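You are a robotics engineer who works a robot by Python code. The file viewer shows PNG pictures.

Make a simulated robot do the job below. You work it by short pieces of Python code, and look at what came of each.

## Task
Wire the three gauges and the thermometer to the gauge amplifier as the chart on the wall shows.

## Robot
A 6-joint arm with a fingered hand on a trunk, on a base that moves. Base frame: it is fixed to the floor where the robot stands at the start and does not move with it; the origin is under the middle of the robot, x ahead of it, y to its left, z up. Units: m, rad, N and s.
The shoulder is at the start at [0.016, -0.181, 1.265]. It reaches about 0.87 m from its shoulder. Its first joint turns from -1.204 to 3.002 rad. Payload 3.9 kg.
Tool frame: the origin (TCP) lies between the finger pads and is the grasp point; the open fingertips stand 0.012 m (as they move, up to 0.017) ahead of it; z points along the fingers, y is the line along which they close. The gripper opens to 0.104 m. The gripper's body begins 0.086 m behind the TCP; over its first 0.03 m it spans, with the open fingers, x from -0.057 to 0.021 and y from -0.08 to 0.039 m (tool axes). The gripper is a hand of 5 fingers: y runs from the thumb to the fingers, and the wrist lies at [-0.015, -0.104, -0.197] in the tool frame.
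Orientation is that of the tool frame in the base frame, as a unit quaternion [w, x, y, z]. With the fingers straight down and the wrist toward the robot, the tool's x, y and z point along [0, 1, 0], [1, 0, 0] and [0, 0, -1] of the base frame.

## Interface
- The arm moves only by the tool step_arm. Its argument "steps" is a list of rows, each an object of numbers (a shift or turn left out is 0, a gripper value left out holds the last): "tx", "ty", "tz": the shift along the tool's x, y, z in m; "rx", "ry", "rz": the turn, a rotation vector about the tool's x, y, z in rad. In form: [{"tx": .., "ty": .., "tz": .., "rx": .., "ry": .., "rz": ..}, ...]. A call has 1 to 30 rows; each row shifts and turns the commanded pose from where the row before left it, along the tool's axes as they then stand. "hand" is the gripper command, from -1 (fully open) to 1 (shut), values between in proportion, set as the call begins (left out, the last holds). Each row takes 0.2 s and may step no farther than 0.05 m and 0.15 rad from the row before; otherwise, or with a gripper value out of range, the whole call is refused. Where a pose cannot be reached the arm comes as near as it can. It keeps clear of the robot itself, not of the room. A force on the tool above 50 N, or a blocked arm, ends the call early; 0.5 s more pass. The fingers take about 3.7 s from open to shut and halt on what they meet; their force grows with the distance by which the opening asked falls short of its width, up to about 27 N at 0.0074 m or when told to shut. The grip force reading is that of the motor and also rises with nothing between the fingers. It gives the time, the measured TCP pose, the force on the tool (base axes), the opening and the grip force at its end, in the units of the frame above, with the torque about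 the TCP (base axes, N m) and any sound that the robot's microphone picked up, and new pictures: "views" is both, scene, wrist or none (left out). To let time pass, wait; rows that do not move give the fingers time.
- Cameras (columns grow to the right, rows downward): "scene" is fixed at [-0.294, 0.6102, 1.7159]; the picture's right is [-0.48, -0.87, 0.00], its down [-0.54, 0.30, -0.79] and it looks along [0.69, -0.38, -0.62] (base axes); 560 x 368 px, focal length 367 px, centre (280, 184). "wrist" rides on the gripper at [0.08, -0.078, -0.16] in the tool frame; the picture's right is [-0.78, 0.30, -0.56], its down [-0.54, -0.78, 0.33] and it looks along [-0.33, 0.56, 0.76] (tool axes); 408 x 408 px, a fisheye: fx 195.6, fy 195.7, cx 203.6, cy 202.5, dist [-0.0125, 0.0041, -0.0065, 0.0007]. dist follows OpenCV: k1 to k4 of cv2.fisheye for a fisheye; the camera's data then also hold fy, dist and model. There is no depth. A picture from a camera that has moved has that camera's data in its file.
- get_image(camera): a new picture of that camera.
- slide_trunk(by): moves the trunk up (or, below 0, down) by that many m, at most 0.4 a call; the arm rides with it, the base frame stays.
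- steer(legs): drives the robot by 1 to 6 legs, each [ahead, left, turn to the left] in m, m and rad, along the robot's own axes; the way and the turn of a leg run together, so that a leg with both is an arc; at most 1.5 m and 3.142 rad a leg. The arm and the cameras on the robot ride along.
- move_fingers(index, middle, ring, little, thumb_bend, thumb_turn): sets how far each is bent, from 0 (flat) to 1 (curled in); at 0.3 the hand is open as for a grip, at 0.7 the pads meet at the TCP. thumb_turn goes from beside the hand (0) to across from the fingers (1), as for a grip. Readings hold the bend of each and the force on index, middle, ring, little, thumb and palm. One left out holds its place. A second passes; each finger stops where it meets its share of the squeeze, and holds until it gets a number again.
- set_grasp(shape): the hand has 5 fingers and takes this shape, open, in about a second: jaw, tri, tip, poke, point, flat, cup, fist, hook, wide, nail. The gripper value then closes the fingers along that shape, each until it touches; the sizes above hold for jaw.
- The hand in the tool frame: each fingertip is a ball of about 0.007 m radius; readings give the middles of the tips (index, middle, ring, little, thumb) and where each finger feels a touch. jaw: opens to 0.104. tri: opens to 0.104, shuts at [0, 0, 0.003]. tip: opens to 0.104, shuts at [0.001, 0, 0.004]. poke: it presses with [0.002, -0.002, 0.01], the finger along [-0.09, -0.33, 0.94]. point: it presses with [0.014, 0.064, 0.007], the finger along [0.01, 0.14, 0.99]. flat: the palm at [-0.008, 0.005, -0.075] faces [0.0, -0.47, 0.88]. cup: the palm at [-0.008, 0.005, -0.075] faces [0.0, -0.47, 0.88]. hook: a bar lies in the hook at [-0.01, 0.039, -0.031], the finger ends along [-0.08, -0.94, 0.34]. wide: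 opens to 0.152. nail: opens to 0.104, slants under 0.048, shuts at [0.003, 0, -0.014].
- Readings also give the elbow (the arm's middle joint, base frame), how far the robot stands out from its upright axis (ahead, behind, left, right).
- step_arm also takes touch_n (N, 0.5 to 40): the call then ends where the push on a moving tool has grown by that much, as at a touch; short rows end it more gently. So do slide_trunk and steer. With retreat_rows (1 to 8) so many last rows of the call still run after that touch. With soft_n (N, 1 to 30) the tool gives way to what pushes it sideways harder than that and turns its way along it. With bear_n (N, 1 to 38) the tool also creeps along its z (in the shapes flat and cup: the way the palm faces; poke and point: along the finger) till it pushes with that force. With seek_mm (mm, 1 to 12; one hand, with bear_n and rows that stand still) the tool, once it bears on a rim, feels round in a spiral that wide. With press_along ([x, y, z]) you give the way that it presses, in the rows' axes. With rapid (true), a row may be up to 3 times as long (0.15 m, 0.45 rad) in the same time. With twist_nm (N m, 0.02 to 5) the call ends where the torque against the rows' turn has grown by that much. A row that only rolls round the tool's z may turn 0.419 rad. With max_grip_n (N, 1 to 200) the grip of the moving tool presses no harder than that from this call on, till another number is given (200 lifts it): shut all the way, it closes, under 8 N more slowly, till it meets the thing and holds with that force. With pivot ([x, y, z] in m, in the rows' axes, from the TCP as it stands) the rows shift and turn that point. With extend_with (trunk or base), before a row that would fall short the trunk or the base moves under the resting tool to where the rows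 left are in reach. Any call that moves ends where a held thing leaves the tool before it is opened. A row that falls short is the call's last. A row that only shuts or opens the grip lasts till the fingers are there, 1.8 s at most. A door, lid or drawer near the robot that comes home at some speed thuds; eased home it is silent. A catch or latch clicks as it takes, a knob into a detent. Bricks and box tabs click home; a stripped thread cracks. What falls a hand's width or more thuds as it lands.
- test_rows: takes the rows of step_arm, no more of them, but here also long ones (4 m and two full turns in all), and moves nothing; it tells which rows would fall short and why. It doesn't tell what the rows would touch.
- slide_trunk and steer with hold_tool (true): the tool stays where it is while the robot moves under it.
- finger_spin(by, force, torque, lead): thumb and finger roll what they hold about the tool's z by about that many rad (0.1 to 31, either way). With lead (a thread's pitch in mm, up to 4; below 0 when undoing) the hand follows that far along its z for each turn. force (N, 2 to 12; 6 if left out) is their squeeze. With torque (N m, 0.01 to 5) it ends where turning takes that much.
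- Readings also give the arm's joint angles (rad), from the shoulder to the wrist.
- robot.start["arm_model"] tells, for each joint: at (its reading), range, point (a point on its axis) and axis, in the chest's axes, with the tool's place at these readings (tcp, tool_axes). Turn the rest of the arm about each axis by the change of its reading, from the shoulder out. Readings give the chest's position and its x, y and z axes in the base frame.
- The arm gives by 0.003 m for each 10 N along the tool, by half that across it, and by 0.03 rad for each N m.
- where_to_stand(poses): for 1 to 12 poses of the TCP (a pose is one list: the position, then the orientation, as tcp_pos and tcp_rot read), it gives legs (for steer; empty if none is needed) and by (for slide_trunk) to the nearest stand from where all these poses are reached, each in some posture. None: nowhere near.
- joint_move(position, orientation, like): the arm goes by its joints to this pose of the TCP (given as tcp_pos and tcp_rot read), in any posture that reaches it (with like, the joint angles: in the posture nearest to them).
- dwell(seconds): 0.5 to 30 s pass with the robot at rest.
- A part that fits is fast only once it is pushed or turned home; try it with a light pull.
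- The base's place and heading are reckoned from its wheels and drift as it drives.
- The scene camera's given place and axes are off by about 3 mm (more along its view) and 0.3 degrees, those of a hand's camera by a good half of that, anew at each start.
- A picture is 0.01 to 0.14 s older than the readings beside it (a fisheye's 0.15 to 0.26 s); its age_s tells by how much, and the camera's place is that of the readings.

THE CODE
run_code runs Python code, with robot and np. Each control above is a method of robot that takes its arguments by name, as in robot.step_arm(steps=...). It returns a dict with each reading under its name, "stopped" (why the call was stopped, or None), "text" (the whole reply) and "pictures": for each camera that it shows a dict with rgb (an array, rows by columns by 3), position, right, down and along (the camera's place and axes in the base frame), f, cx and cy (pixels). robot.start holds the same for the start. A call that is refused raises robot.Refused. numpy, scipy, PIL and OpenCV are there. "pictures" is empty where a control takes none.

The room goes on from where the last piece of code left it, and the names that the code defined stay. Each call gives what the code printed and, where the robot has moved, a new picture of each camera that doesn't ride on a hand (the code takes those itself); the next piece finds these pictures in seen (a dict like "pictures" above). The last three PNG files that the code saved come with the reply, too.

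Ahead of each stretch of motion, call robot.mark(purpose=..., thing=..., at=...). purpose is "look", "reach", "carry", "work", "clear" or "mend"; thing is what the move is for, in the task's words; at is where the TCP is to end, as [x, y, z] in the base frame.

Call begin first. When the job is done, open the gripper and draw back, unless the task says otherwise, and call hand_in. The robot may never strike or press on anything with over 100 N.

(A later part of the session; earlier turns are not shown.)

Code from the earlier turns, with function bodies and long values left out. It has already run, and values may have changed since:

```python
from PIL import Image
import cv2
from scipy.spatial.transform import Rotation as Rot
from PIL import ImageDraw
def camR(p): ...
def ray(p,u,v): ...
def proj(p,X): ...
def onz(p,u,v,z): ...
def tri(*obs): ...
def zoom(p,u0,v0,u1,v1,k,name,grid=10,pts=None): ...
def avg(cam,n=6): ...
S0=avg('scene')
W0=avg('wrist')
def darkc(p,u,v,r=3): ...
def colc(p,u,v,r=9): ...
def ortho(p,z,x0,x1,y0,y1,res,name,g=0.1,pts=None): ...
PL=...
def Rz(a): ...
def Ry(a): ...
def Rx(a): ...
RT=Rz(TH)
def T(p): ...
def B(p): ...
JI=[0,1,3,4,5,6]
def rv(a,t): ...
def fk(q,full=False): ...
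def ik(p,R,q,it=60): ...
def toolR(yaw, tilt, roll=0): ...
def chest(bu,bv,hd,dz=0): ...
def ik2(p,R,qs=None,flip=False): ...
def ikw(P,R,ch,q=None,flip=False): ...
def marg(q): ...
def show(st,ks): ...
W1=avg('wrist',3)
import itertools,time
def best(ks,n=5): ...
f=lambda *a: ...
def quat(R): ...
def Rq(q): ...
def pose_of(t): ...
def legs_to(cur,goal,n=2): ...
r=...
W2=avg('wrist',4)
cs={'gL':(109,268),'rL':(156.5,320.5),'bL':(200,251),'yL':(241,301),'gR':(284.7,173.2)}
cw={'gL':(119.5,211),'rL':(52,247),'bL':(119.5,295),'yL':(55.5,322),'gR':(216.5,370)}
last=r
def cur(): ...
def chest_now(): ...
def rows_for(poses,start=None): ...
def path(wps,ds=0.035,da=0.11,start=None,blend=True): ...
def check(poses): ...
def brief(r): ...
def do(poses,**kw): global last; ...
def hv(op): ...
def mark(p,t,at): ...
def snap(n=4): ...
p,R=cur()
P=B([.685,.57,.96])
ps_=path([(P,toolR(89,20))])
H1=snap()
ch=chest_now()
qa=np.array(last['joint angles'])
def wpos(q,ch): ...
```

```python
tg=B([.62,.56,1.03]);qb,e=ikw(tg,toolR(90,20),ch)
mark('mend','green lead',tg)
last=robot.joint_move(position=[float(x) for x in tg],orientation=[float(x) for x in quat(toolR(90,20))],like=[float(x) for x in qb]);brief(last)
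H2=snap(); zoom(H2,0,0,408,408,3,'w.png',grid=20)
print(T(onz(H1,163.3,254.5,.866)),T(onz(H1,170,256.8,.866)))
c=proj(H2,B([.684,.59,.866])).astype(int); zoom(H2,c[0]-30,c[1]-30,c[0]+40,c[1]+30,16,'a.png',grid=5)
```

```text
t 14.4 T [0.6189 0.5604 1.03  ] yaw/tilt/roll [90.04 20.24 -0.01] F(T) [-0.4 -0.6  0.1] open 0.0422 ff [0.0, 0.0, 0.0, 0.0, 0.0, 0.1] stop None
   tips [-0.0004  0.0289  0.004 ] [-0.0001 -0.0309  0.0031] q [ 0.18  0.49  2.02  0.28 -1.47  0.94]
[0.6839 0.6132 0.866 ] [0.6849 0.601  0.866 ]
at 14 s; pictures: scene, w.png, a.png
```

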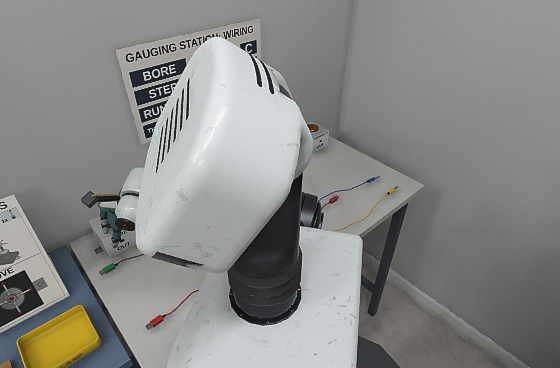

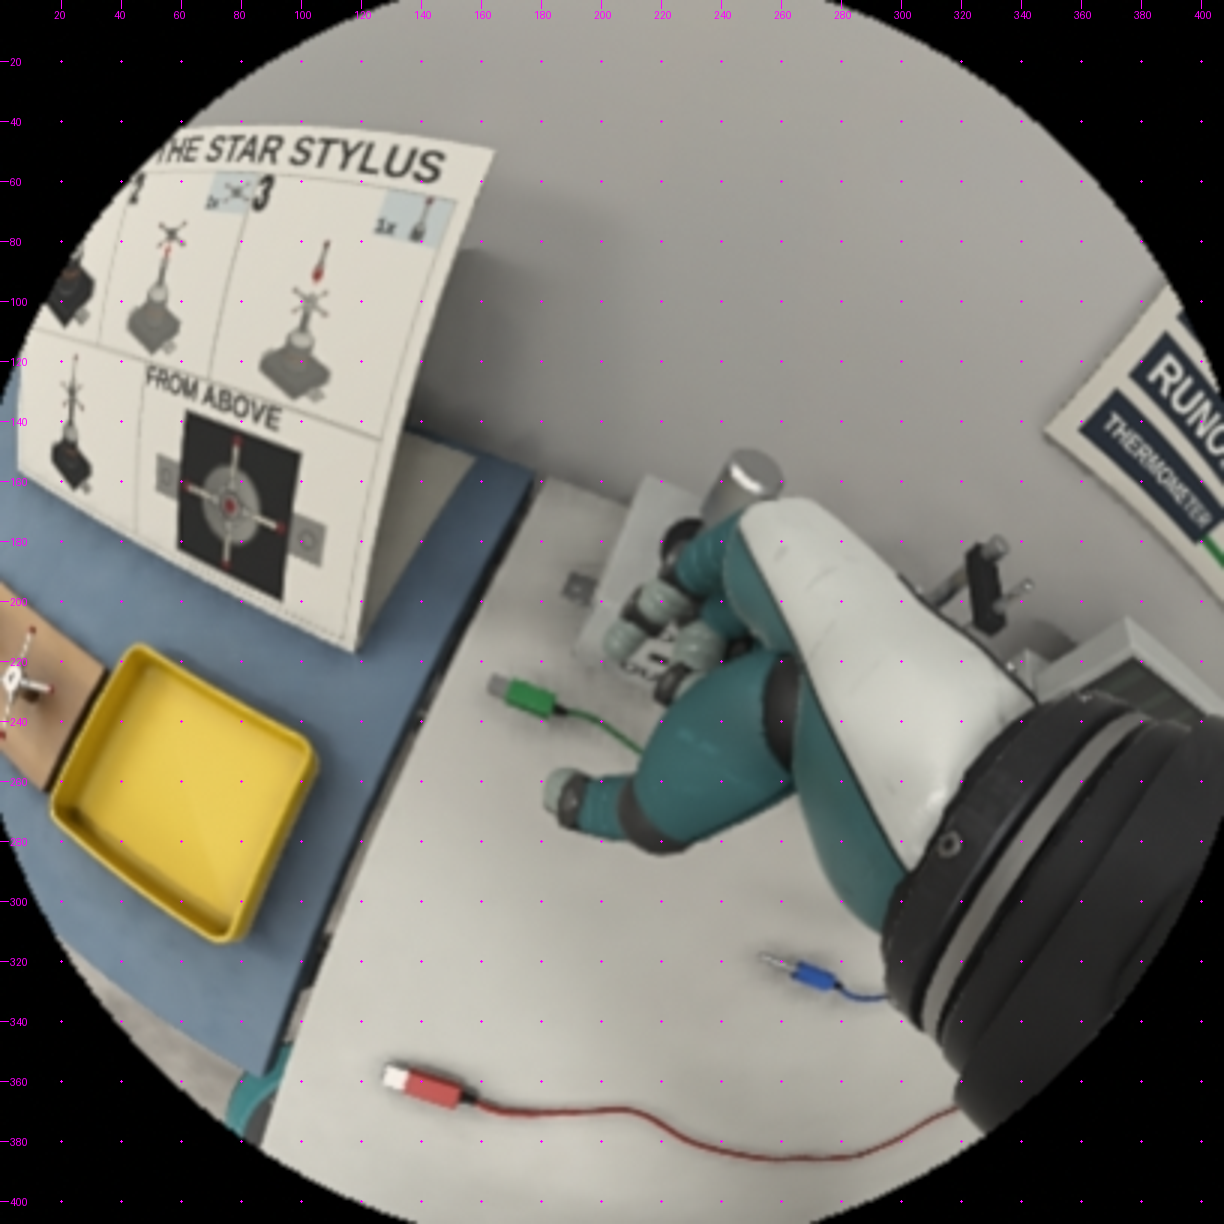

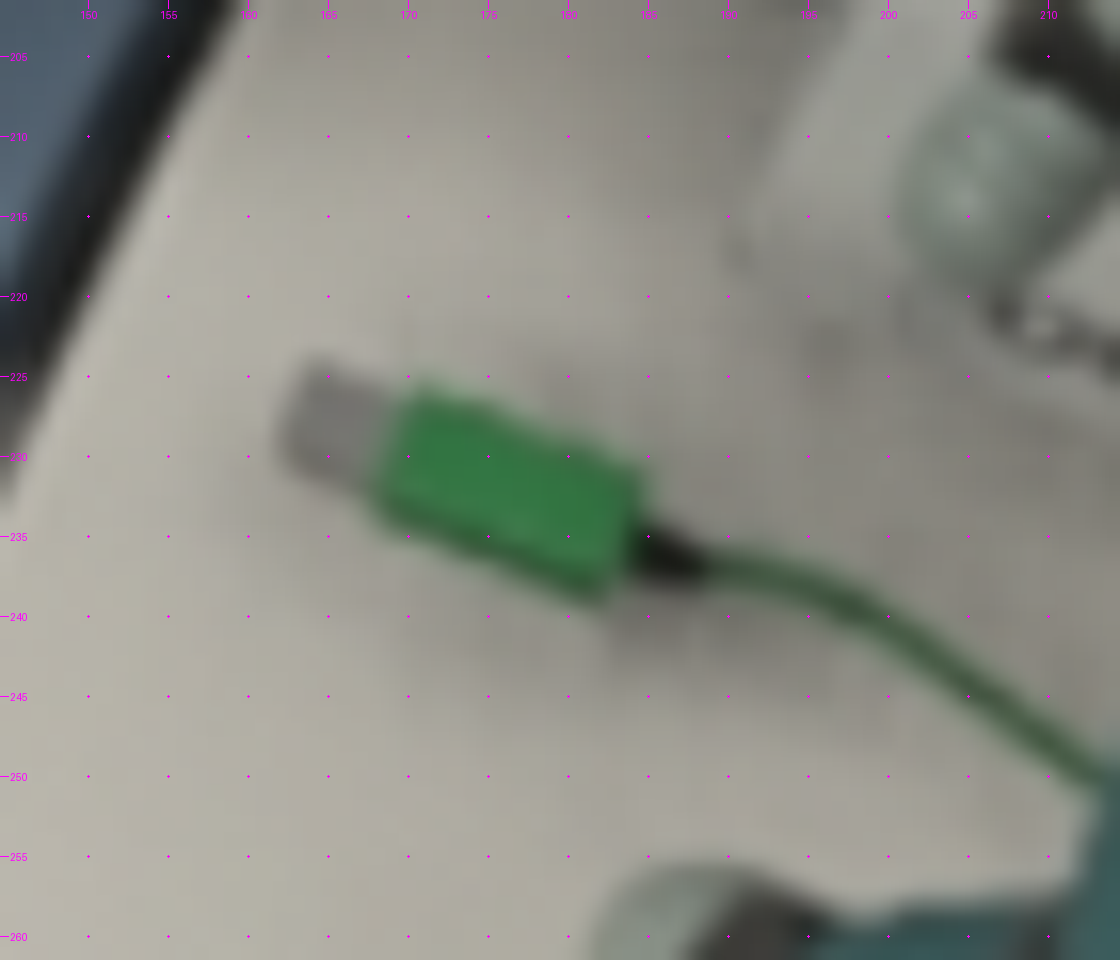

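```python
from scipy.optimize import least_squares
from scipy.special import ndtr
from scipy.spatial import ConvexHull
from scipy.ndimage import gaussian_filter
def cover(poly,U,V,s=0.22):
    poly=np.array(poly); a=np.sum(poly[:,0]*np.roll(poly[:,1],-1)-poly[:,1]*np.roll(poly[:,0],-1))
    if a<0: poly=poly[::-1]
    e=np.roll(poly,-1,0)-poly; n=np.stack([-e[:,1],e[:,0]],1)/(np.linalg.norm(e,axis=1)[:,None]+1e-9)
    d=np.min((U[...,None]-poly[:,0])*n[:,0]+(V[...,None]-poly[:,1])*n[:,1],-1)
    return ndtr(d/s)
def hull(uv): return uv[ConvexHull(uv).vertices]
def boxpts(x0,x1,w,h): return np.array([[x,y*w/2,z*h/2] for x in(x0,x1) for y in(-1,1) for z in(-1,1)])
def cylpts(x0,x1,r0,r1): 
    a=np.linspace(0,2*np.pi,12,endpoint=False); return np.array([[x,r*np.cos(t),r*np.sin(t)] for x,r in((x0,r0),(x1,r1)) for t in a])
FACES=[((0,1,3,2),(-1,0,0)),((4,5,7,6),(1,0,0)),((0,1,5,4),(0,-1,0)),((2,3,7,6),(0,1,0)),((1,3,7,5),(0,0,1))]
def plugR(yaw,pitch,roll): return RT@Rz(np.radians(yaw))@Ry(-np.radians(pitch))@Rx(np.radians(roll))
# plug frame: origin = middle of the body's front face, x toward the tip; lengths in mm
def plug_geo(m):
    R=plugR(m['yaw'],m['pitch'],m['roll']);o=B([m['u'],m['v'],m['z']])/1000; f=lambda X:o+X@R.T/1000
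    body=f(boxpts(-m['L'],0,m['W'],m['H']))
    tong=f(boxpts(0,m['l'],m['w'],m['h'])) if m['kind']=='usb' else f(np.r_[cylpts(0,m['l']-1.5,m['w']/2,m['w']/2),cylpts(m['l']-1,m['l'],m['w']/4,m['w']/4)[12:]])
    tail=f(cylpts(-m['L'],-m['L']-9,3.6,2.4))
    return R,o,body,tong,tail
def handmask(p,U,V,pad=2.0):
    if 'ft' not in p: return np.ones_like(U,bool)
    f=lambda x:p['tp']+p['tR']@np.array(x); I=p['ft'][0];Th=p['ft'][4]; ok=np.ones_like(U,bool)
    segs=[(Th,0.0075,Th*[1,.85,0]+[0.001,-0.013,-0.016],0.0085),(Th*[1,.85,0]+[0.001,-0.013,-0.016],0.0085,[0.002,-0.035+Th[1]*.3,-0.045],0.0095),([0.002,-0.035+Th[1]*.3,-0.045],0.0105,[0.004,-0.036,-0.075],0.018),
          (I,0.0075,I*[1,.85,0]+[0.002,0.011,-0.015],0.0085),(I*[1,.85,0]+[0.002,0.011,-0.015],0.0085,[0.008,0.025+I[1]*.45,-0.04],0.009),([-0.011,0.005,-0.03],0.010,[-0.011,0.025,-0.035],0.010)]
    for a,ra,b,rb in segs:
        for s in np.linspace(0,1,7):
            X=f(np.array(a)*(1-s)+np.array(b)*s);c=proj(p,X);rr=(ra*(1-s)+rb*s)/np.linalg.norm(X-p['position'])*p['f']+pad
            ok&=np.hypot(U-c[0],V-c[1])>rr
    return ok
class View:
    def __init__(s,p,m,pad=6,sig=None,mask=None,hp=2.0):
        s.p=p; _,_,b,t,tl=plug_geo(m); uv=proj(p,np.r_[b,t,tl]); lo=np.floor(uv.min(0)-pad-2).astype(int).clip(0); hi=np.minimum(np.ceil(uv.max(0)+pad+2).astype(int),p['rgb'].shape[1::-1])
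        s.box=(lo[0],lo[1],hi[0],hi[1]); s.img=p['f32'][lo[1]:hi[1],lo[0]:hi[0]]
        s.u,s.v=np.meshgrid(np.arange(lo[0],hi[0]).astype(float),np.arange(lo[1],hi[1]).astype(float))
        s.U,s.V=np.meshgrid(lo[0]-.25+np.arange(2*(hi[0]-lo[0]))/2,lo[1]-.25+np.arange(2*(hi[1]-lo[1]))/2)
        near=cv2.dilate((cover(hull(uv),s.u,s.v)>.5).astype(np.uint8),cv2.getStructuringElement(cv2.MORPH_ELLIPSE,(2*pad+1,2*pad+1)))>0
        s.ok=near&handmask(p,s.u,s.v,hp)
        if mask is not None: s.ok&=mask(s.u,s.v)
        s.sig=sig or (0.85 if p.get('model') else 0.35)
        x=(s.u-s.u.mean())/20;y=(s.v-s.v.mean())/20; s.poly=[np.ones_like(x),x,y]
    def render(s,m,sig=None):
        p=s.p;R,o,b,t,tl=plug_geo(m); ub=proj(p,b); fs=[];front=0
        ct=cover(hull(proj(p,t)),s.U,s.V); cl=cover(hull(proj(p,tl)),s.U,s.V); cb=cover(hull(ub),s.U,s.V)
        vis=lambda i:(R@FACES[i][1])@(p['position']-b[FACES[i][0][0]])>0
        if vis(1): cb=cb*(1-ct)
        else: ct=ct*(1-cb)
        if vis(0): cb=cb*(1-cl)
        else: cl=cl*(1-cb)
        top=np.minimum(cover(ub[list(FACES[4][0])],s.U,s.V),cb)
        def bl(a):
            a=gaussian_filter(a,2*(sig or s.sig),mode='nearest'); return a.reshape(a.shape[0]//2,2,-1,2).mean((1,3))
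        F=[bl(x) for x in (top,cb-top,ct,cl)]; bg=1-sum(F); sh=gaussian_filter(1-bg,3.0)
        A=np.stack(F+[bg*q for q in s.poly]+[bg*sh],-1)
        img=s.img if sig is None else gaussian_filter(s.img,(np.sqrt(sig**2-s.sig**2),)*2+(0,))
        Ao=A[s.ok]; reg=np.zeros((2,A.shape[-1]));reg[0,0]=.6;reg[0,1]=-1;reg[1,3]=1
        c=np.linalg.lstsq(np.r_[Ao,reg*np.array([[3.],[.5]])],np.r_[img[s.ok],[[0,0,0],[30,30,30]]],rcond=None)[0]; s.c=c
        s.pred=A@c; return (s.pred-img)[s.ok].ravel()
def fit(ps,m,free,prior={},coarse=True,show='a.png',pad=6,mask=None,hp=2.0,quiet=False):
    m=dict(m); m0=dict(m)
    for stage in ([2.5,1.5,None] if coarse else [None]):
        vs=[View(p,m,pad+(3 if stage else 0),mask=mask,hp=hp+(1 if stage else 0)) for p in ps]
        def f(x):
            mm=dict(m);mm.update({k:m[k]+xx for k,xx in zip(free,x)})
            return np.concatenate([v.render(mm,stage)/25 for v in vs]+[[(mm[k]-m0[k])/sg for k,sg in prior.items()]])
        def jac(x):
            f0=f(x);return np.stack([(f(x+0.05*e)-f0)/0.05 for e in np.eye(len(x))],1)
        r=least_squares(f,np.zeros(len(free)),jac,max_nfev=25,xtol=1e-3,ftol=1e-4); m.update({k:float(m[k]+xx) for k,xx in zip(free,r.x)})
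    sd=np.sqrt(np.diag(np.linalg.pinv(r.jac.T@r.jac)))
    if not quiet: print({k:'%.2f±%.2f'%(m[k],e) for k,e in zip(free,sd)},'rms %.1f'%(25*np.sqrt(np.mean(r.fun**2))))
    if show: drawfit(vs,m,show)
    return m
def drawfit(vs,m,name):
    ims=[]
    for v in vs:
        v.render(m);k=max(6,int(560/max(v.img.shape[:2])));im=zoom(v.p,*v.box,k,None,grid=0);d=ImageDraw.Draw(im);R,o,b,t,tl=plug_geo(m)
        tr=lambda X:[tuple(q) for q in (X-np.array(v.box[:2])+.5)*k]
        for X in (hull(proj(v.p,b)),proj(v.p,b)[list(FACES[4][0])],hull(proj(v.p,t)),hull(proj(v.p,tl))): d.polygon(tr(X),outline=(0,255,255))
        pr=np.where(v.ok[...,None],v.pred,v.img*0.5).clip(0,255).astype(np.uint8); im2=Image.fromarray(pr).resize(im.size,Image.BICUBIC)
        o=Image.new('RGB',(im.width,im.height*2));o.paste(im,(0,0));o.paste(im2,(0,im.height));ims.append(o)
    o=Image.new('RGB',(sum(i.width for i in ims),max(i.height for i in ims)));x=0
    for i in ims:o.paste(i,(x,0));x+=i.width
    o.save(name)
USB=dict(kind='usb',L=30.,W=18.,H=10.,l=12.,w=13.,h=5.,pitch=0.,roll=0.)
JACK=dict(kind='jack',L=34.,W=13.,H=13.,l=28.,w=6.3,h=6.3,pitch=0.,roll=0.)
t0=time.time()
mg=fit([H1,H2,W2],dict(USB,u=684.9,v=601,z=866,yaw=90),['u','v','z','yaw','L','W','H','l','w'],prior={'H':3})
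mr=fit([H1,H2,W2],dict(USB,u=440,v=574,z=866,yaw=92),['u','v','z','yaw','L','W','H','l','w'],prior={'H':3},show='b.png')
mb=fit([H1,H2,W2],dict(JACK,u=572,v=372,z=866,yaw=80),['u','v','z','yaw','L','W','H'],prior={'H':3},show='c.png');print(time.time()-t0)
```

```text
{'u': '682.73±0.37', 'v': '602.47±0.29', 'z': '871.01±1.09', 'yaw': '91.39±0.32', 'L': '30.74±0.36', 'W': '14.54±0.51', 'H': '7.41±1.39', 'l': '12.42±0.36', 'w': '12.28±0.51'} rms 10.6
{'u': '441.51±0.16', 'v': '578.68±0.06', 'z': '868.40±0.41', 'yaw': '91.50±0.06', 'L': '45.88±0.15', 'W': '12.67±0.16', 'H': '21.90±0.48', 'l': '-4.75±0.11', 'w': '8.60±0.23'} rms 22.3
{'u': '572.89±0.14', 'v': '370.71±0.55', 'z': '864.79±0.80', 'yaw': '78.85±0.28', 'L': '33.79±0.51', 'W': '10.50±0.39', 'H': '6.63±1.12'} rms 13.0
16.70765256881714
at 14 s; pictures: a.png, b.png, c.png
```

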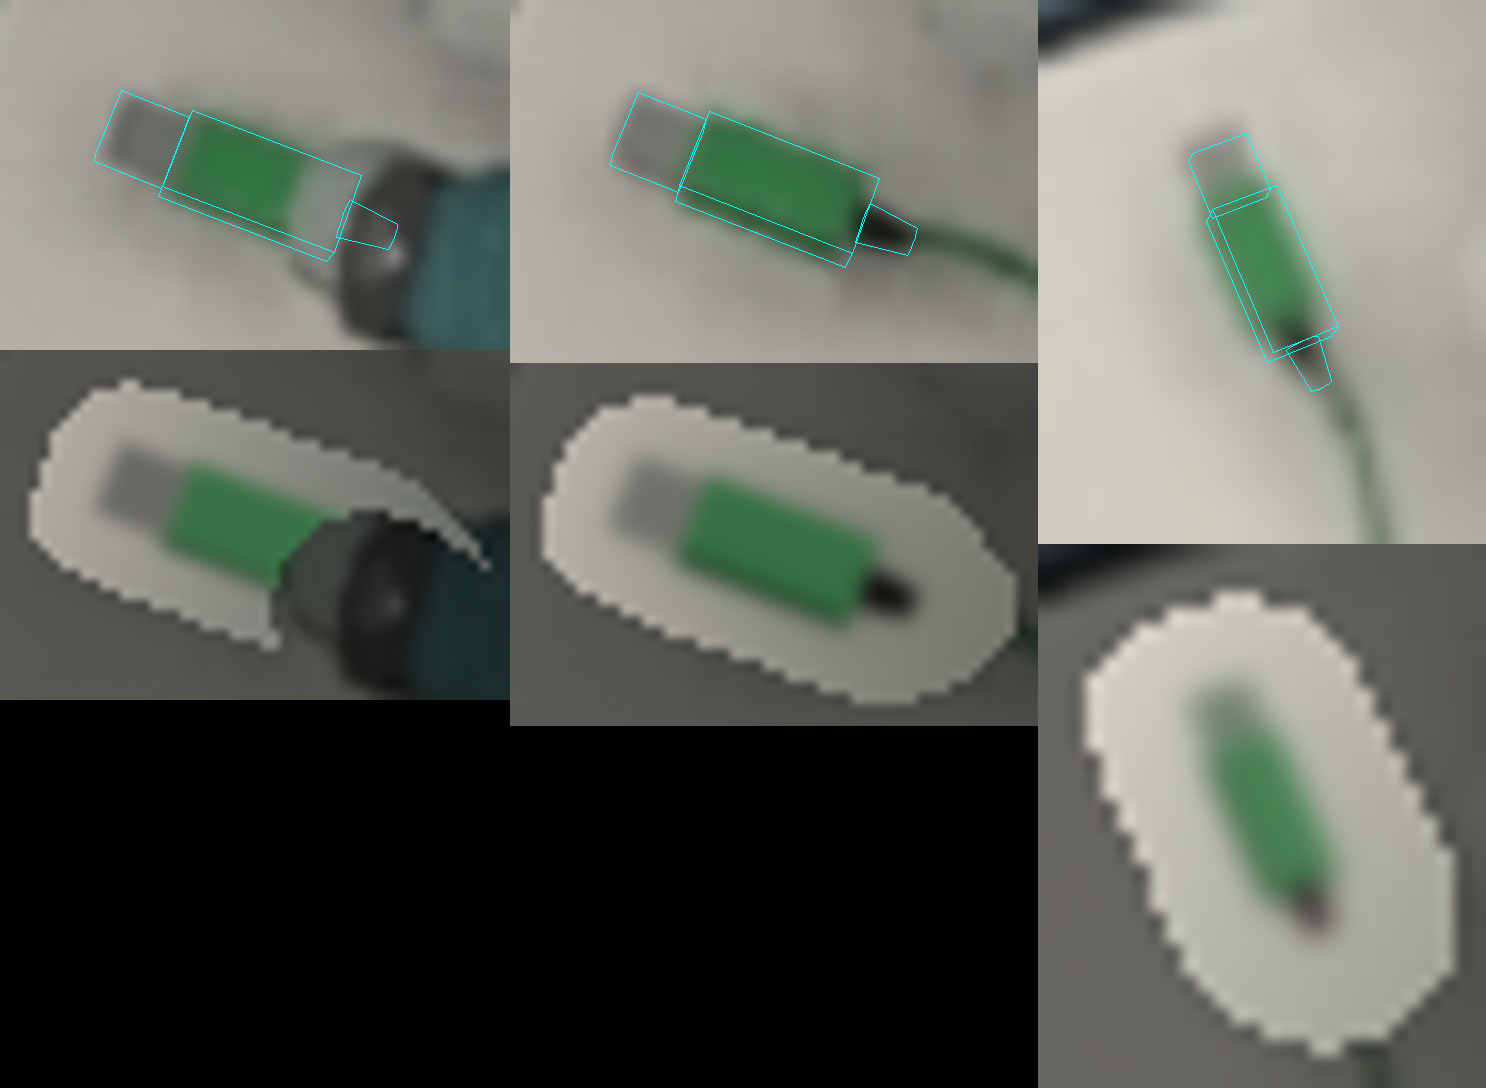

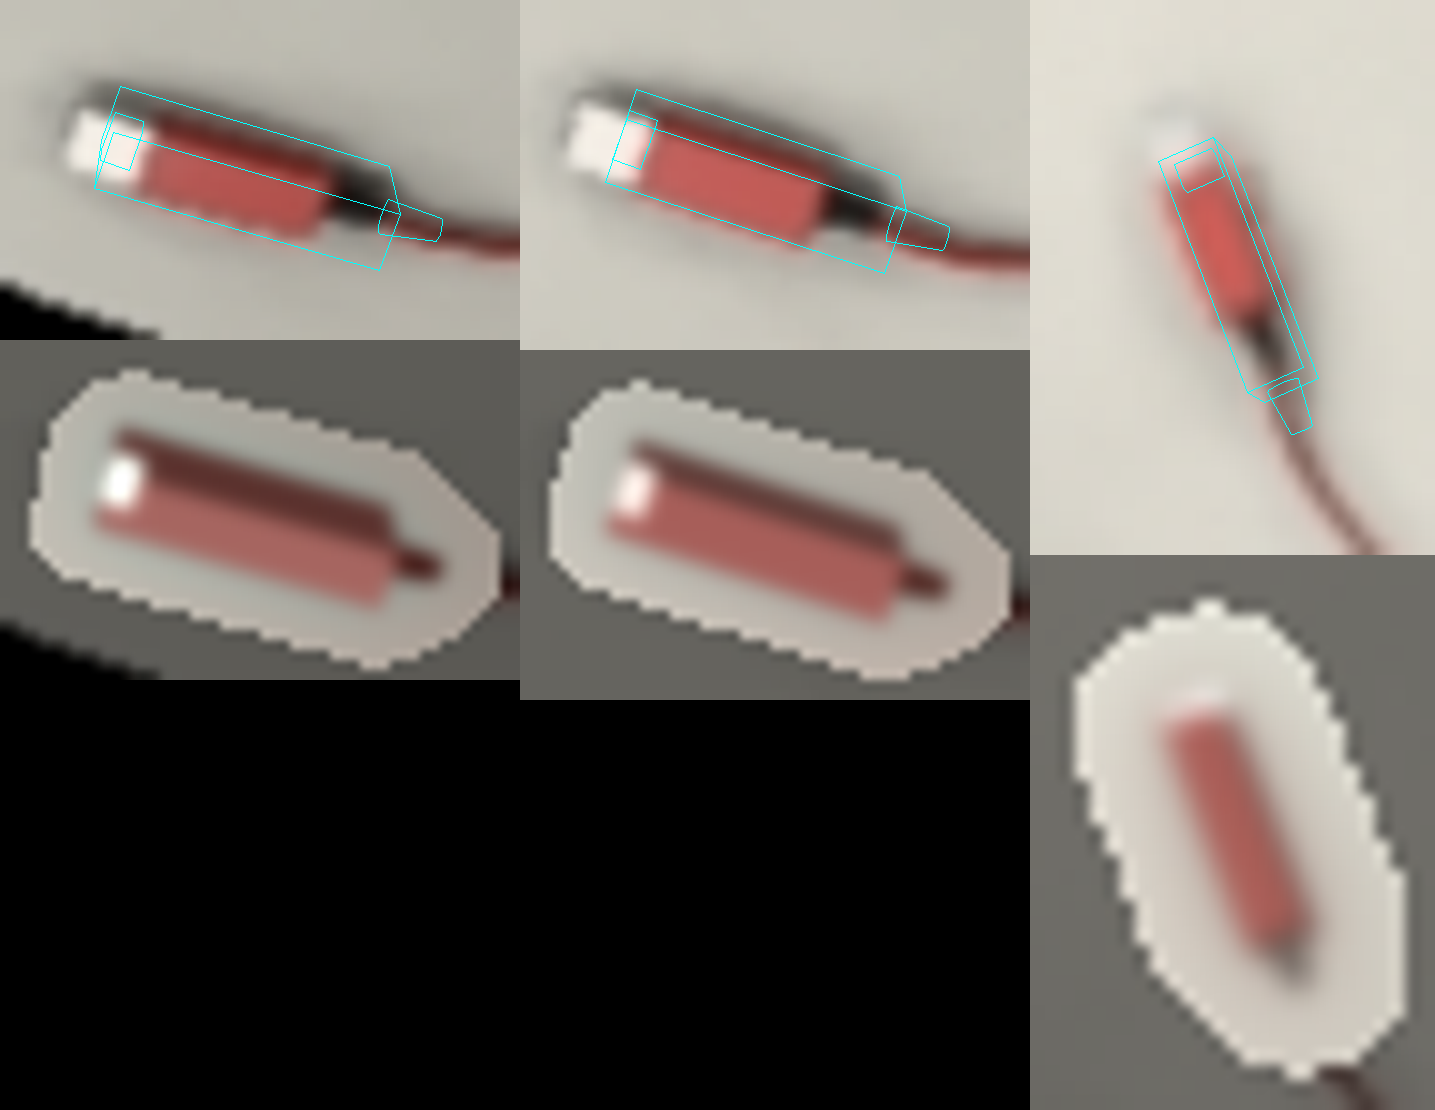

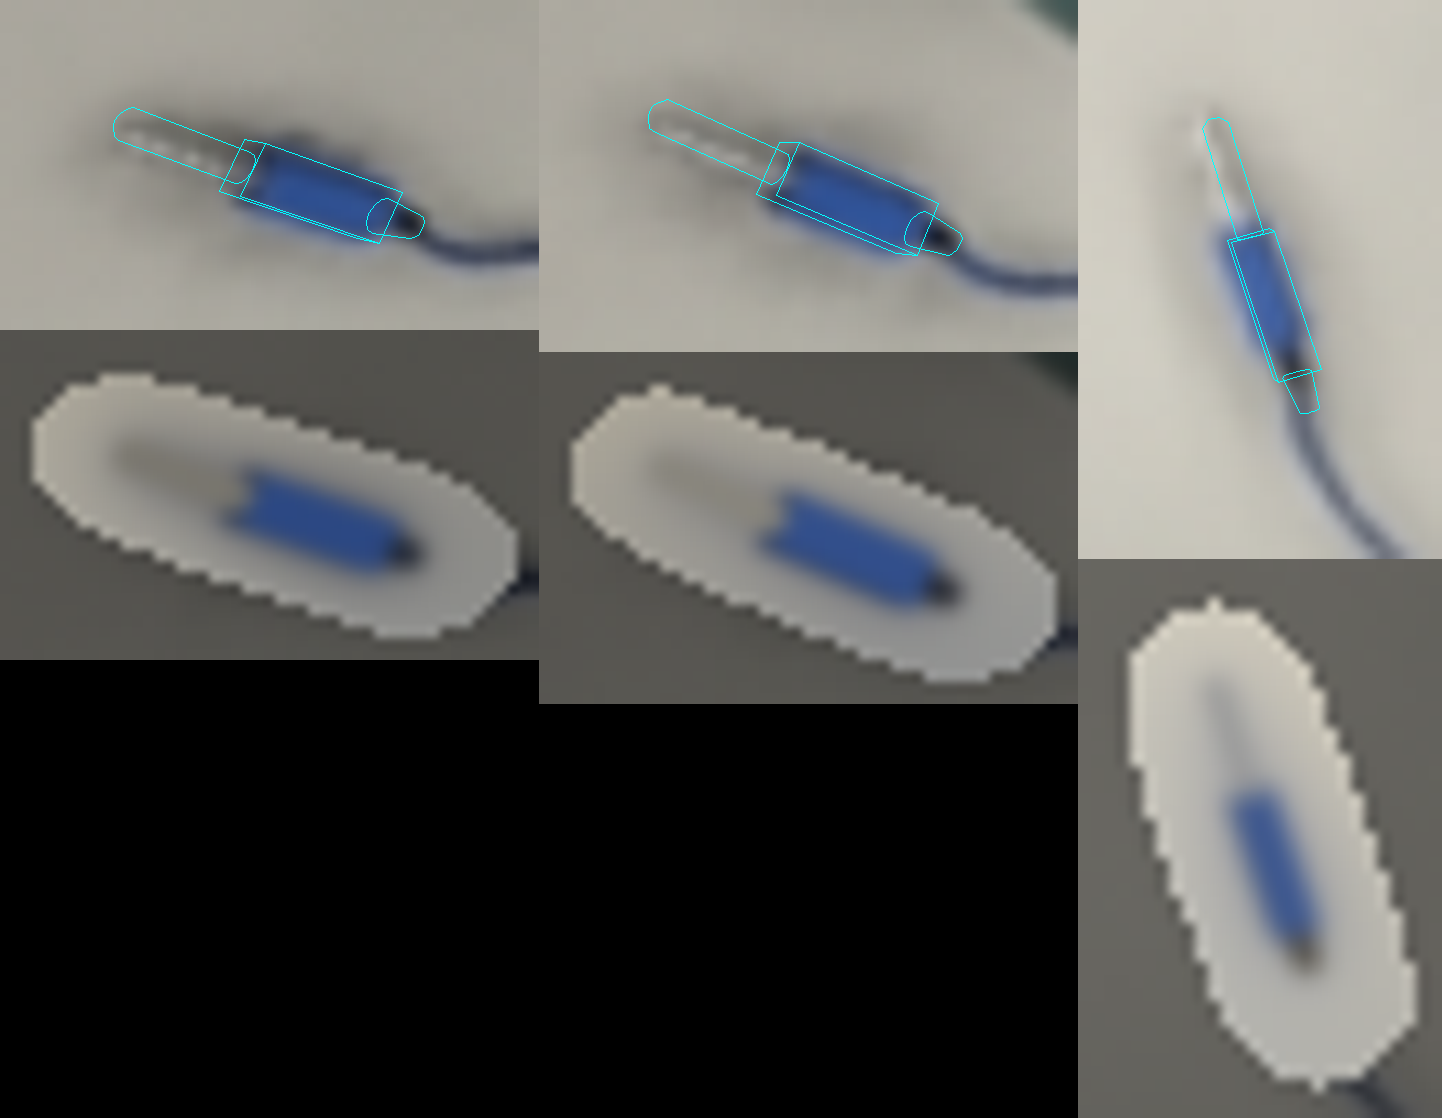

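```python
LW=0.4
CM=np.eye(3)-(1-LW)*np.ones((3,3))/3
_render=View.render
def render2(s,m,sig=None): return (_render(s,m,sig).reshape(-1,3)@CM).ravel()
View.render=render2
ms={}
for k,base in (('rL',USB),('gL',USB),('yL',JACK),('bL',JACK)):
    a,b=PL[k];A=T(onz(S0,*a,.866));Bq=T(onz(S0,*b,.866));d=(A-Bq)/np.linalg.norm(A-Bq);o=(Bq+d*base['L']/1000)*1000
    ms[k]=fit([S0],dict(base,u=o[0],v=o[1],z=866,yaw=np.degrees(np.arctan2(d[1],d[0]))),['u','v','yaw','L','W','H','l','w'],coarse=False,show={'rL':'a.png','yL':'b.png'}.get(k),pad=4)
for p in (H1,H2,W2):
    fit([p],dict(USB,u=440,v=574,z=866,yaw=92,W=16),['u','v','yaw','L','W','H','l','w'],prior={'H':3},show=None,coarse=False)
for p in (H1,H2,W2):
    fit([p],dict(USB,u=684,v=602,z=866,yaw=91,W=16),['u','v','yaw','L','W','H','l','w'],prior={'H':3,'L':3},show=None,coarse=False)
for p in (H1,H2,W2):
    fit([p],dict(JACK,u=572,v=371,z=866,yaw=79),['u','v','yaw','L','W','H'],prior={'H':3,'L':3},show=None,coarse=False)
S3=avg('scene',4); H2f=[H2['tp']+H2['tR']@x for x in H2['ft']]
im1=zoom(S3,75,180,145,260,10,None,pts=proj(S3,H2f)); im2=zoom(H2,165,180,255,290,8,None,pts=proj(H2,H2f))
o=Image.new('RGB',(1420,880));o.paste(im1,(0,0));o.paste(im2,(700,0));o.save('c.png')
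```

```text
{'u': '443.58±0.27', 'v': '564.43±0.33', 'yaw': '91.73±0.69', 'L': '29.84±0.45', 'W': '15.83±0.78', 'H': '8.77±1.14', 'l': '13.44±0.66', 'w': '13.57±1.16'} rms 7.7
{'u': '690.82±0.46', 'v': '589.90±0.66', 'yaw': '90.73±1.10', 'L': '30.25±0.85', 'W': '16.61±1.68', 'H': '9.13±1.80', 'l': '12.86±0.99', 'w': '14.30±1.85'} rms 5.7
{'u': '345.83±0.39', 'v': '369.23±0.62', 'yaw': '91.68±0.84', 'L': '31.17±0.71', 'W': '11.96±0.73', 'H': '6.85±1.26', 'l': '26.92±2.35', 'w': '10.27±2.40'} rms 8.4
{'u': '573.85±0.44', 'v': '356.96±0.61', 'yaw': '79.63±1.02', 'L': '30.77±0.85', 'W': '13.39±1.56', 'H': '4.56±1.74', 'l': '35.42±7.75', 'w': '-0.03±9.81'} rms 8.8
{'u': '438.98±0.25', 'v': '571.87±0.29', 'yaw': '97.33±0.63', 'L': '30.24±0.41', 'W': '13.11±0.79', 'H': '10.11±1.46', 'l': '12.12±0.68', 'w': '10.80±0.97'} rms 7.1
{'u': '439.14±0.24', 'v': '574.03±0.28', 'yaw': '95.85±0.61', 'L': '29.90±0.39', 'W': '13.51±0.65', 'H': '11.65±1.80', 'l': '12.32±0.74', 'w': '11.46±0.98'} rms 7.5
{'u': '439.95±0.64', 'v': '576.21±0.71', 'yaw': '94.67±1.62', 'L': '30.09±0.97', 'W': '14.30±1.33', 'H': '11.46±2.87', 'l': '22.78±3.15', 'w': '35.33±6.12'} rms 5.7
{'u': '684.62±0.40', 'v': '601.51±0.66', 'yaw': '90.82±1.73', 'L': '30.64±2.96', 'W': '13.78±1.15', 'H': '9.25±2.78', 'l': '12.66±1.08', 'w': '11.92±1.93'} rms 4.3
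{'u': '684.65±0.42', 'v': '602.95±0.64', 'yaw': '91.40±0.98', 'L': '30.58±0.79', 'W': '14.16±1.20', 'H': '9.61±2.48', 'l': '12.97±1.14', 'w': '12.34±2.15'} rms 3.7
{'u': '682.74±0.70', 'v': '605.80±1.56', 'yaw': '93.35±1.88', 'L': '30.33±1.73', 'W': '12.61±1.96', 'H': '9.53±2.81', 'l': '13.14±2.57', 'w': '10.76±4.77'} rms 3.8
{'u': '572.19±0.36', 'v': '369.70±0.87', 'yaw': '79.68±0.92', 'L': '31.48±1.21', 'W': '10.91±0.81', 'H': '9.54±2.14'} rms 5.6
{'u': '571.33±0.39', 'v': '369.90±0.75', 'yaw': '79.92±1.04', 'L': '30.65±1.10', 'W': '10.17±0.83', 'H': '9.32±2.17'} rms 5.3
{'u': '571.65±0.63', 'v': '374.25±1.00', 'yaw': '80.78±1.60', 'L': '31.77±1.33', 'W': '9.44±1.51', 'H': '11.00±2.93'} rms 5.3
at 14 s; pictures: a.png, b.png, c.png
```

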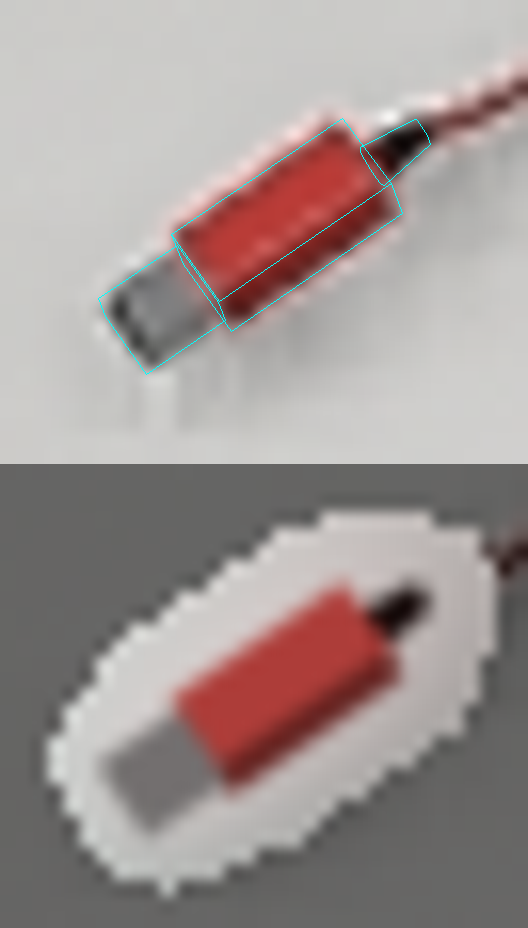

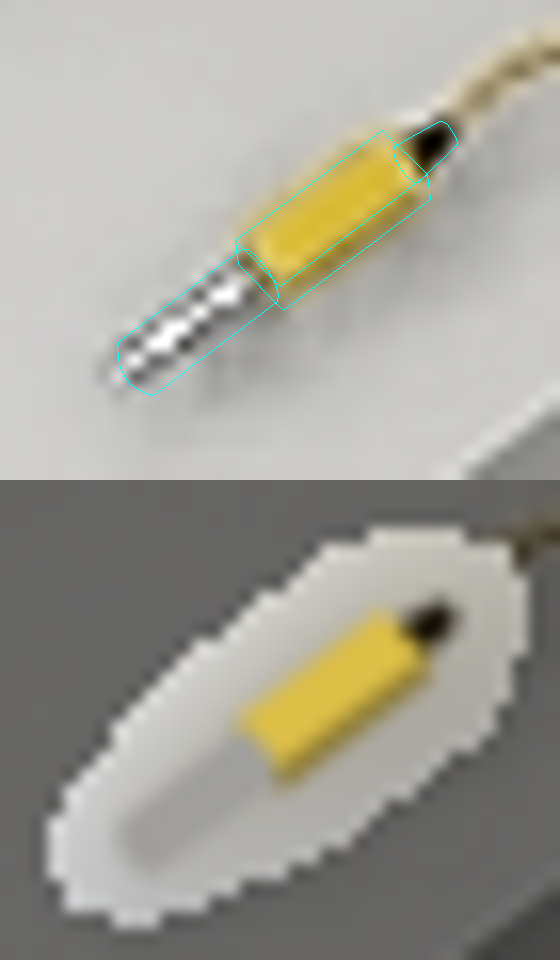

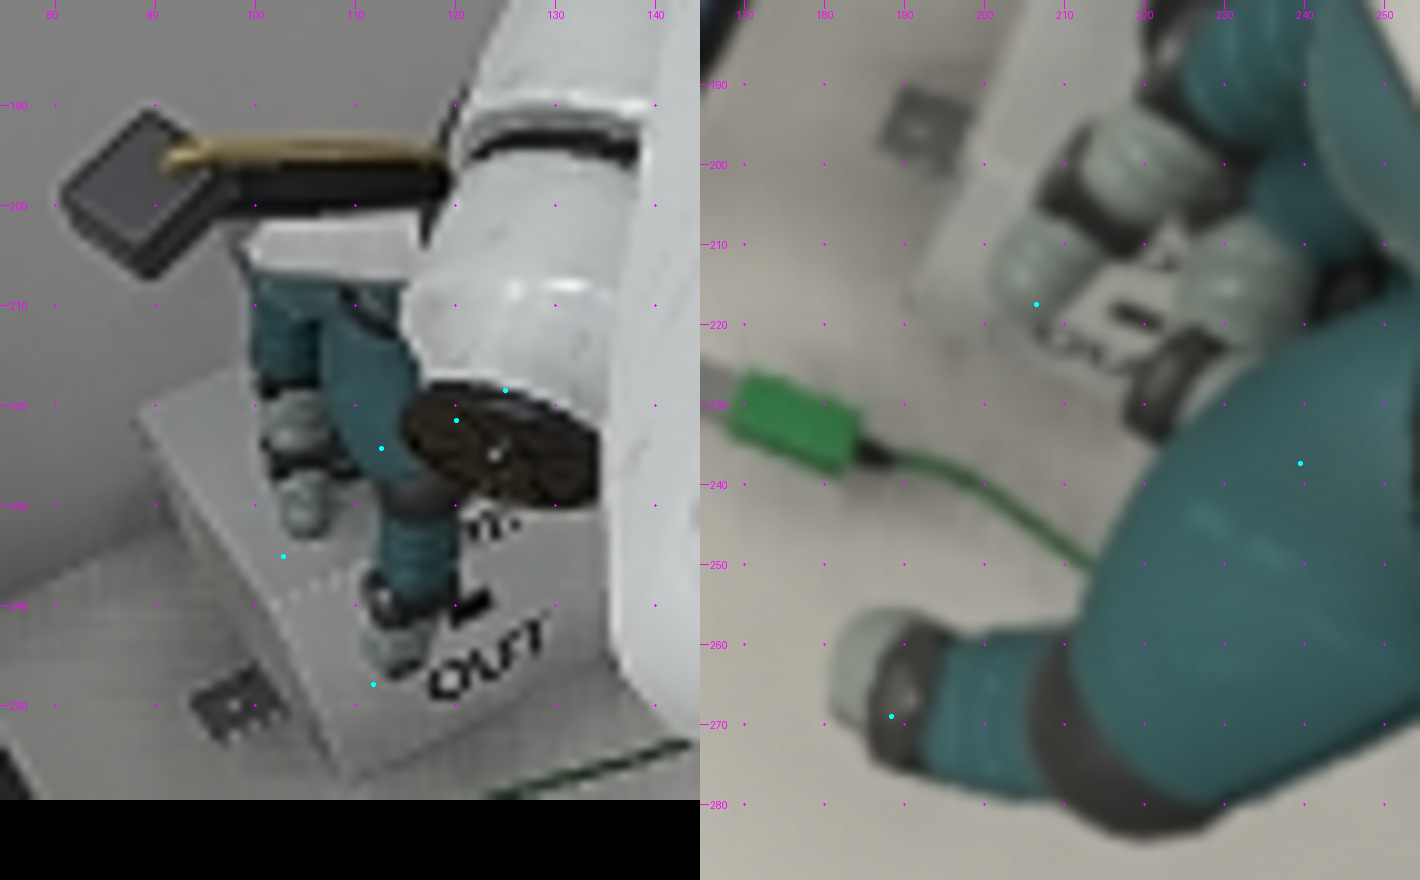

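```python
MC=H2['tR'].T@camR(H2); MP=H2['tR'].T@(H2['position']-H2['tp']); print(MP,H1['tR'].T@(H1['position']-H1['tp']))
TC=dict(H2); TC.update(position=MP,right=MC[:,0],down=MC[:,1],along=MC[:,2])
def ring(X,r=0.007,cam=None):
    cam=cam or TC
    c=proj(cam,X);rr=r/np.linalg.norm(np.array(X)-cam['position'])*195.6;a=np.linspace(0,6.28,20);return list(c+rr*np.stack([np.cos(a),np.sin(a)],1))+[c]
ft2=np.array([[0.0009, 0.0579, 0.002],[0.0002, -0.0598, 0.0027]])
o=Image.new('RGB',(1200,1200))
for i,(p,X) in enumerate([(W2,ft2[0]),(W1,[0.0004, -0.0591, 0.0023]),(H2,H2['ft'][0]),(H2,H2['ft'][4])]):
    c=proj(TC,X).astype(int);print(proj(TC,X)); o.paste(zoom(p,c[0]-18,c[1]-22,c[0]+22,c[1]+18,15,None,grid=5,pts=ring(X)),(600*(i%2),600*(i//2)))
o.save('a.png')
```

```text
[ 0.0809 -0.0757 -0.1588] [ 0.08   -0.0764 -0.1582]
[213.859  195.7269]
[178.4549 296.5775]
[206.5132 217.5927]
[188.4772 269.0428]
at 14 s; pictures: a.png
```

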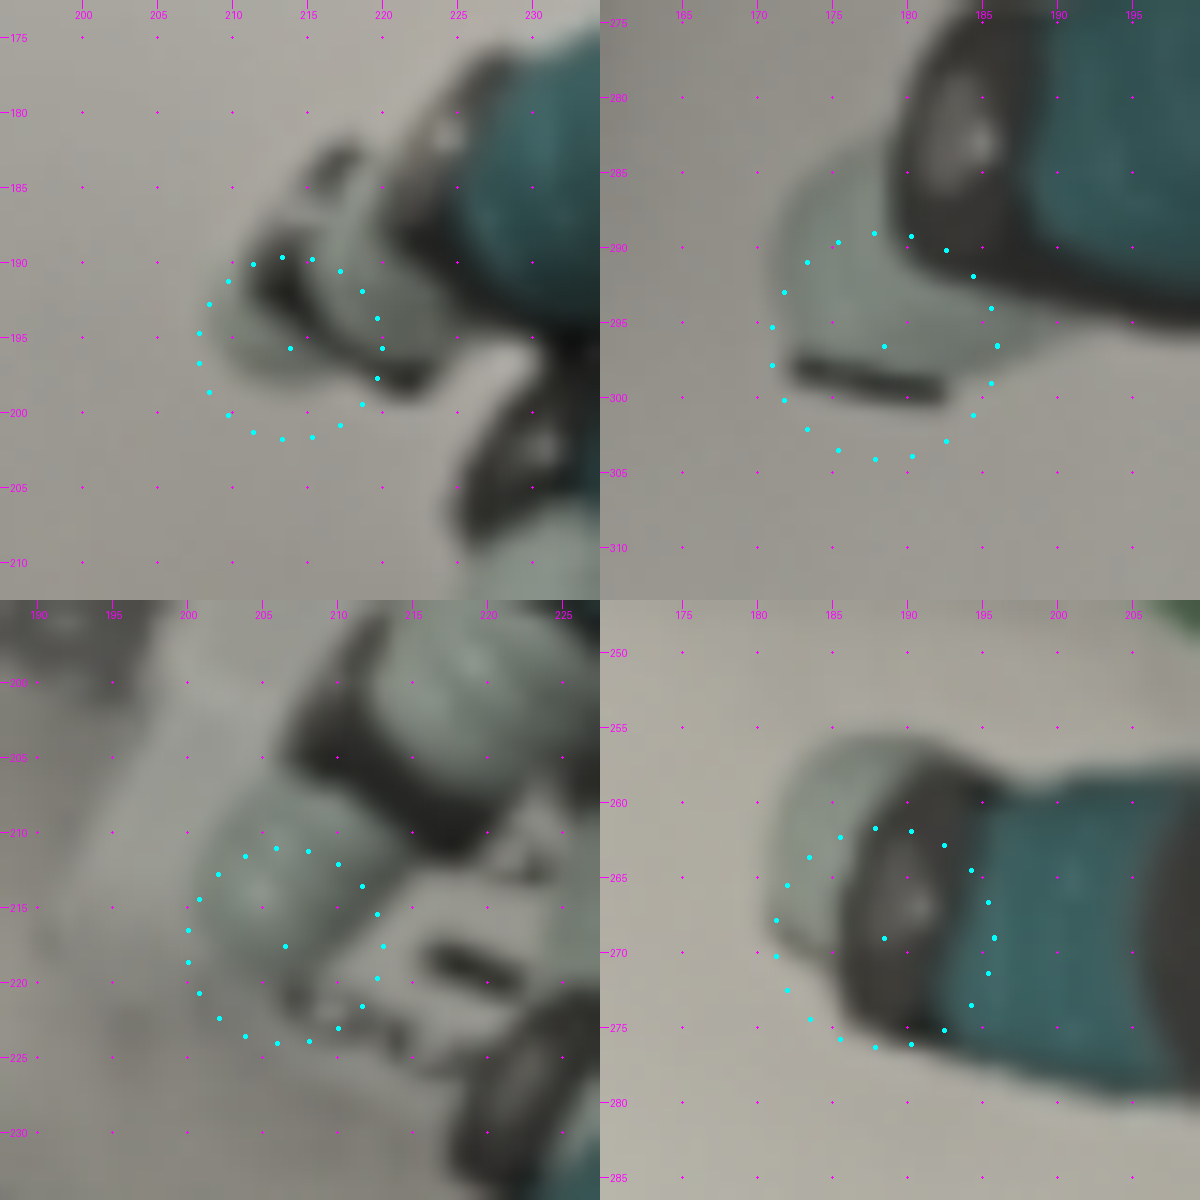

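```python
W0['tp']=np.array(robot.start['tcp_pos']);W0['tR']=Rq(robot.start['tcp_rot'])
W2['tp']=np.array([0.5079, 0.5609, 1.3026]);W2['tR']=Rq([-0.003, 0.345, 0.939, -0.001])
W1['tp']=np.array([0.4176, -0.4446, 1.2336]);W1['tR']=W0['tR']
for p in (W0,W1,W2,H1,H2):
    print(camR(p).T@(p['tp']-p['position'])*1000, np.degrees(Rot.from_matrix(p['tR'].T@camR(p)@MC.T).as_rotvec()), p['tR'].T@(p['position']-p['tp'])*1000)
for i in range(3):
    q=robot.get_image(camera='wrist');print(q.keys(),q['pictures']['wrist']['position'],q['pictures']['wrist']['along'])
print(last['text'])
```

```text
[ -2.7558  35.7962 190.7845] [-0.0682 -0.0127 -0.1942] [  80.7243  -77.8243 -158.4761]
[ -2.75    35.6946 190.8433] [-0.0699  0.0547 -0.1818] [  80.5245  -77.9245 -158.5762]
[ -3.0585  36.5176 190.4522] [-0.2476 -0.0078 -0.2431] [  80.6845  -77.5551 -158.3986]
[ -3.0724  35.5921 189.6944] [ 0.1869  0.0657 -0.0619] [  79.9676  -76.3927 -158.2073]
[ -3.4369  37.1104 190.048 ] [0. 0. 0.] [  80.876   -75.7302 -158.8435]
dict_keys(['stopped', 'text', 'taken', 'pictures']) [0.4044 0.6851 1.207 ] [ 0.5538  0.0701 -0.8297]
dict_keys(['stopped', 'text', 'taken', 'pictures']) [0.4044 0.6851 1.207 ] [ 0.5538  0.0701 -0.8297]
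dict_keys(['stopped', 'text', 'taken', 'pictures']) [0.4044 0.6851 1.207 ] [ 0.5538  0.0701 -0.8297]
t: 14.4
tcp_pos: [0.4829, 0.6811, 1.03]
tcp_rot: [-0.137, 0.616, 0.768, 0.11]
force: [-0.3, -0.7, 0.1]
wrist_torque: [-0.01, 0.02, 0.02]
opening: 0.0422
finger_force: 0.0
shape: tip
bend: [0.53, 0.93, 0.95, 0.96, 0.54, 1.0]
finger forces: [0.0, 0.0, 0.0, 0.0, 0.0, 0.1]
fingertips: [[-0.0004, 0.0289, 0.004], [-0.009, -0.003, -0.0476], [-0.0253, -0.007, -0.0549], [-0.0367, -0.008, -0.0618], [-0.0001, -0.0309, 0.0031]]
joint angles: [0.178, 0.492, 0.0, 2.025, 0.279, -1.473, 0.937]
elbow: [0.2137, 0.3796, 1.0543]
trunk travel left (down, up): [-0.439, 0.019]
robot x, y, heading: [-0.1011, 0.5342, 0.867]
stands out: [0.535, 0.321, 0.284, 0.432]
chest position: [-0.1174, 0.5065, 1.3358]
chest axes: [[0.6478, 0.7618, -0.0018], [-0.7618, 0.6478, 0.003], [0.0034, -0.0005, 1.0]]
at 14 s; pictures: none, as the robot has not moved
```

```python
USB.update(L=30,W=15,H=9.5,l=12.3,w=12,h=4.5); JACK.update(L=30.5,W=10.5,H=10.5,l=28,w=6.3,h=6.3)
vs_=[W0,W2,H1,H2]
MC=Rot.from_matrix([p['tR'].T@camR(p) for p in vs_]).mean().as_matrix(); TCPc=np.mean([camR(p).T@(p['tp']-p['position']) for p in vs_],0); MP=-MC@TCPc; print(MP,TCPc)
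def center(m): return plug_geo(m)[2].mean(0)
def pinhole(p,Rv,f=260,n=500):
    uu,vv=np.meshgrid(np.arange(n)-n/2,np.arange(n)-n/2); D=np.stack([uu,vv,np.full_like(uu,f)],-1)@Rv.T
    uv=proj(p,p['position']+D).astype(np.float32); return cv2.remap(p['rgb'],uv[...,0],uv[...,1],cv2.INTER_CUBIC),uv
obs=[] # (view, point, uv)
views={'W2':W2,'H1':H1,'H2':H2}
for k,m in (('r',dict(USB,u=439,v=574,z=866,yaw=94)),('g',dict(USB,u=684,v=603,z=866,yaw=91)),('b',dict(JACK,u=572,v=371,z=866,yaw=80))):
    for vn,p in views.items():
        mm=fit([p],m,['u','v'],show=None,coarse=False,quiet=True); obs.append((vn,k,proj(p,center(mm))))
# patches on the sloping poster, matched through its plane
Pa=tri((W2,103,180.5),(H1,114,241.5),(H2,118,216.5))[0];Pb=tri((W2,171.5,124),(H1,166,53.5),(H2,164.5,50))[0];Pc=tri((W2,103.5,142.5),(H1,66.5,188),(H2,76,168.5))[0]
print(T(Pa),T(Pb),T(Pc))
def match(X,ex,ey,ref,oth,half=0.03,res=0.001):
    g=np.arange(-half,half+1e-9,res);a,b=np.meshgrid(g,g);G=X+a[...,None]*ex+b[...,None]*ey
    def smp(p,off=(0,0)):
        uv=(proj(p,G)+off).astype(np.float32); im=cv2.remap(p['f32'].mean(2).astype(np.float32),uv[...,0],uv[...,1],cv2.INTER_CUBIC); im=gaussian_filter(im,2.0); return ((im-im.mean())/im.std()).ravel()
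    r0=smp(ref); r=least_squares(lambda o:smp(oth,o)-r0,[0.,0.],jac=lambda o:np.stack([(smp(oth,o+e*.25)-smp(oth,o-e*.25))/.5 for e in np.eye(2)],1))
    return proj(oth,X)+r.x,np.sqrt(np.mean(r.fun**2))
ey=(Pb-Pa)/np.linalg.norm(Pb-Pa);nn=np.cross(Pc-Pa,ey);nn/=np.linalg.norm(nn);ex=np.cross(ey,nn)
for i,uv in enumerate([(76,168.5),(99,123),(53,113),(133,80),(135,58),(80,72)]):
    o,d=ray(H2,*uv);X=o+d*((Pa-o)@nn)/(d@nn); obs.append(('H2','p%d'%i,np.array(uv,float)))
    for vn in ('H1','W2'):
        q,e=match(X,ex,ey,H2,views[vn]); print(vn,i,q,round(e,2))
        if e<0.5: obs.append((vn,'p%d'%i,q))
fobs=[([0.0009,0.0579,0.002],(213.9,192.1)),([0.0004,-0.0591,0.0023],(178.4,291.3)),(H2['ft'][0],(206.8,213.4)),(H2['ft'][4],(188.6,263.4))]
def moved(p,dx,dr):
    R=camR(p);q=dict(p);R2=R@Rot.from_rotvec(dr).as_matrix();q.update(position=p['position']+R@dx,right=R2[:,0],down=R2[:,1],along=R2[:,2]);return q
def BA(views,obs,fobs):
    TC=dict(H2); TC.update(position=MP,right=MC[:,0],down=MC[:,1],along=MC[:,2])
    pn=sorted({o[1] for o in obs if sum(x[1]==o[1] for x in obs)>1}); vn=list(views); ob=[o for o in obs if o[1] in pn]
    X0=np.array([tri(*[(views[o[0]],*o[2]) for o in ob if o[1]==k])[0] for k in pn])
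    def un(x): return x[:6],x[6:6+6*len(vn)].reshape(-1,6),X0+x[6+6*len(vn):].reshape(-1,3)/1000
    def f(x):
        c,pv,X=un(x); V={k:moved(views[k],(c[:3]+pv[i,:3])/1000,np.radians(c[3:]+pv[i,3:])) for i,k in enumerate(vn)}; t=moved(TC,c[:3]/1000,np.radians(c[3:]))
        return np.concatenate([(proj(V[o[0]],X[pn.index(o[1])])-o[2])/0.25 for o in ob]+[(proj(t,a)-b)/0.6 for a,b in fobs]+[c/[2.5,2.5,4,.22,.22,.2],(pv/[.3,.3,.3,.08,.08,.08]).ravel()])
    r=least_squares(f,np.zeros(6+6*len(vn)+X0.size),diff_step=None); c,pv,X=un(r.x); sd=np.sqrt(np.diag(np.linalg.inv(r.jac.T@r.jac)))
    print('mount',c,sd[:6],'rms px',0.25*np.sqrt(np.mean(r.fun[:2*len(ob)]**2)),'finger res',0.6*r.fun[2*len(ob):2*len(ob)+2*len(fobs)]);print(pv)
    return c,dict(zip(pn,X)),dict(zip(pn,sd[6+6*len(vn):].reshape(-1,3))),dict(zip(vn,pv))
CAL,PX,PS,_=BA(views,obs,fobs)
for k in 'rgb':print(k,T(PX[k]),PS[k])
```

```text
[ 0.0806 -0.0769 -0.1585] [-0.0031  0.0363  0.1902]
[0.6625 0.6979 0.8818] [0.8113 0.704  1.1254] [0.6974 0.819  0.9132]
H1 0 [ 66.7255 188.3167] 0.1
W2 0 [103.084  142.7015] 0.17
H1 1 [ 89.6185 139.6107] 0.06
W2 1 [125.8963 133.4828] 0.17
H1 2 [ 40.5025 125.0803] 0.08
W2 2 [113.6209 105.9896] 0.25
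H1 3 [127.9801  89.901 ] 0.07
W2 3 [150.4216 127.5303] 0.21
H1 4 [130.4309  63.1042] 0.09
W2 4 [158.6586 117.2526] 0.38
H1 5 [68.478  78.7227] 0.06
W2 5 [136.7946  99.4945] 0.22
mount [ 0.4863  2.6004 -2.2585 -0.2737 -0.0539  0.0408] [0.5504 0.7064 1.3154 0.152  0.1274 0.1649] rms px 0.11984671288293562 finger res [-0.0254 -0.1572  0.2308 -0.185  -0.2107 -0.0605  0.0501  0.4545]
[[ 0.0179  0.0341  0.0058 -0.0842  0.0035  0.0774]
 [-0.4372 -0.0448 -0.2453  0.0398 -0.0692 -0.0523]
 [ 0.4035  0.0256  0.2331  0.0111  0.057  -0.0106]]
r [0.4376 0.5569 0.8713] [1.1628 0.9714 2.6868]
g [0.6801 0.5857 0.8668] [1.279 0.747 3.376]
b [0.5643 0.3536 0.8673] [1.2242 1.2214 2.4322]
at 14 s; pictures: none, as the robot has not moved
```

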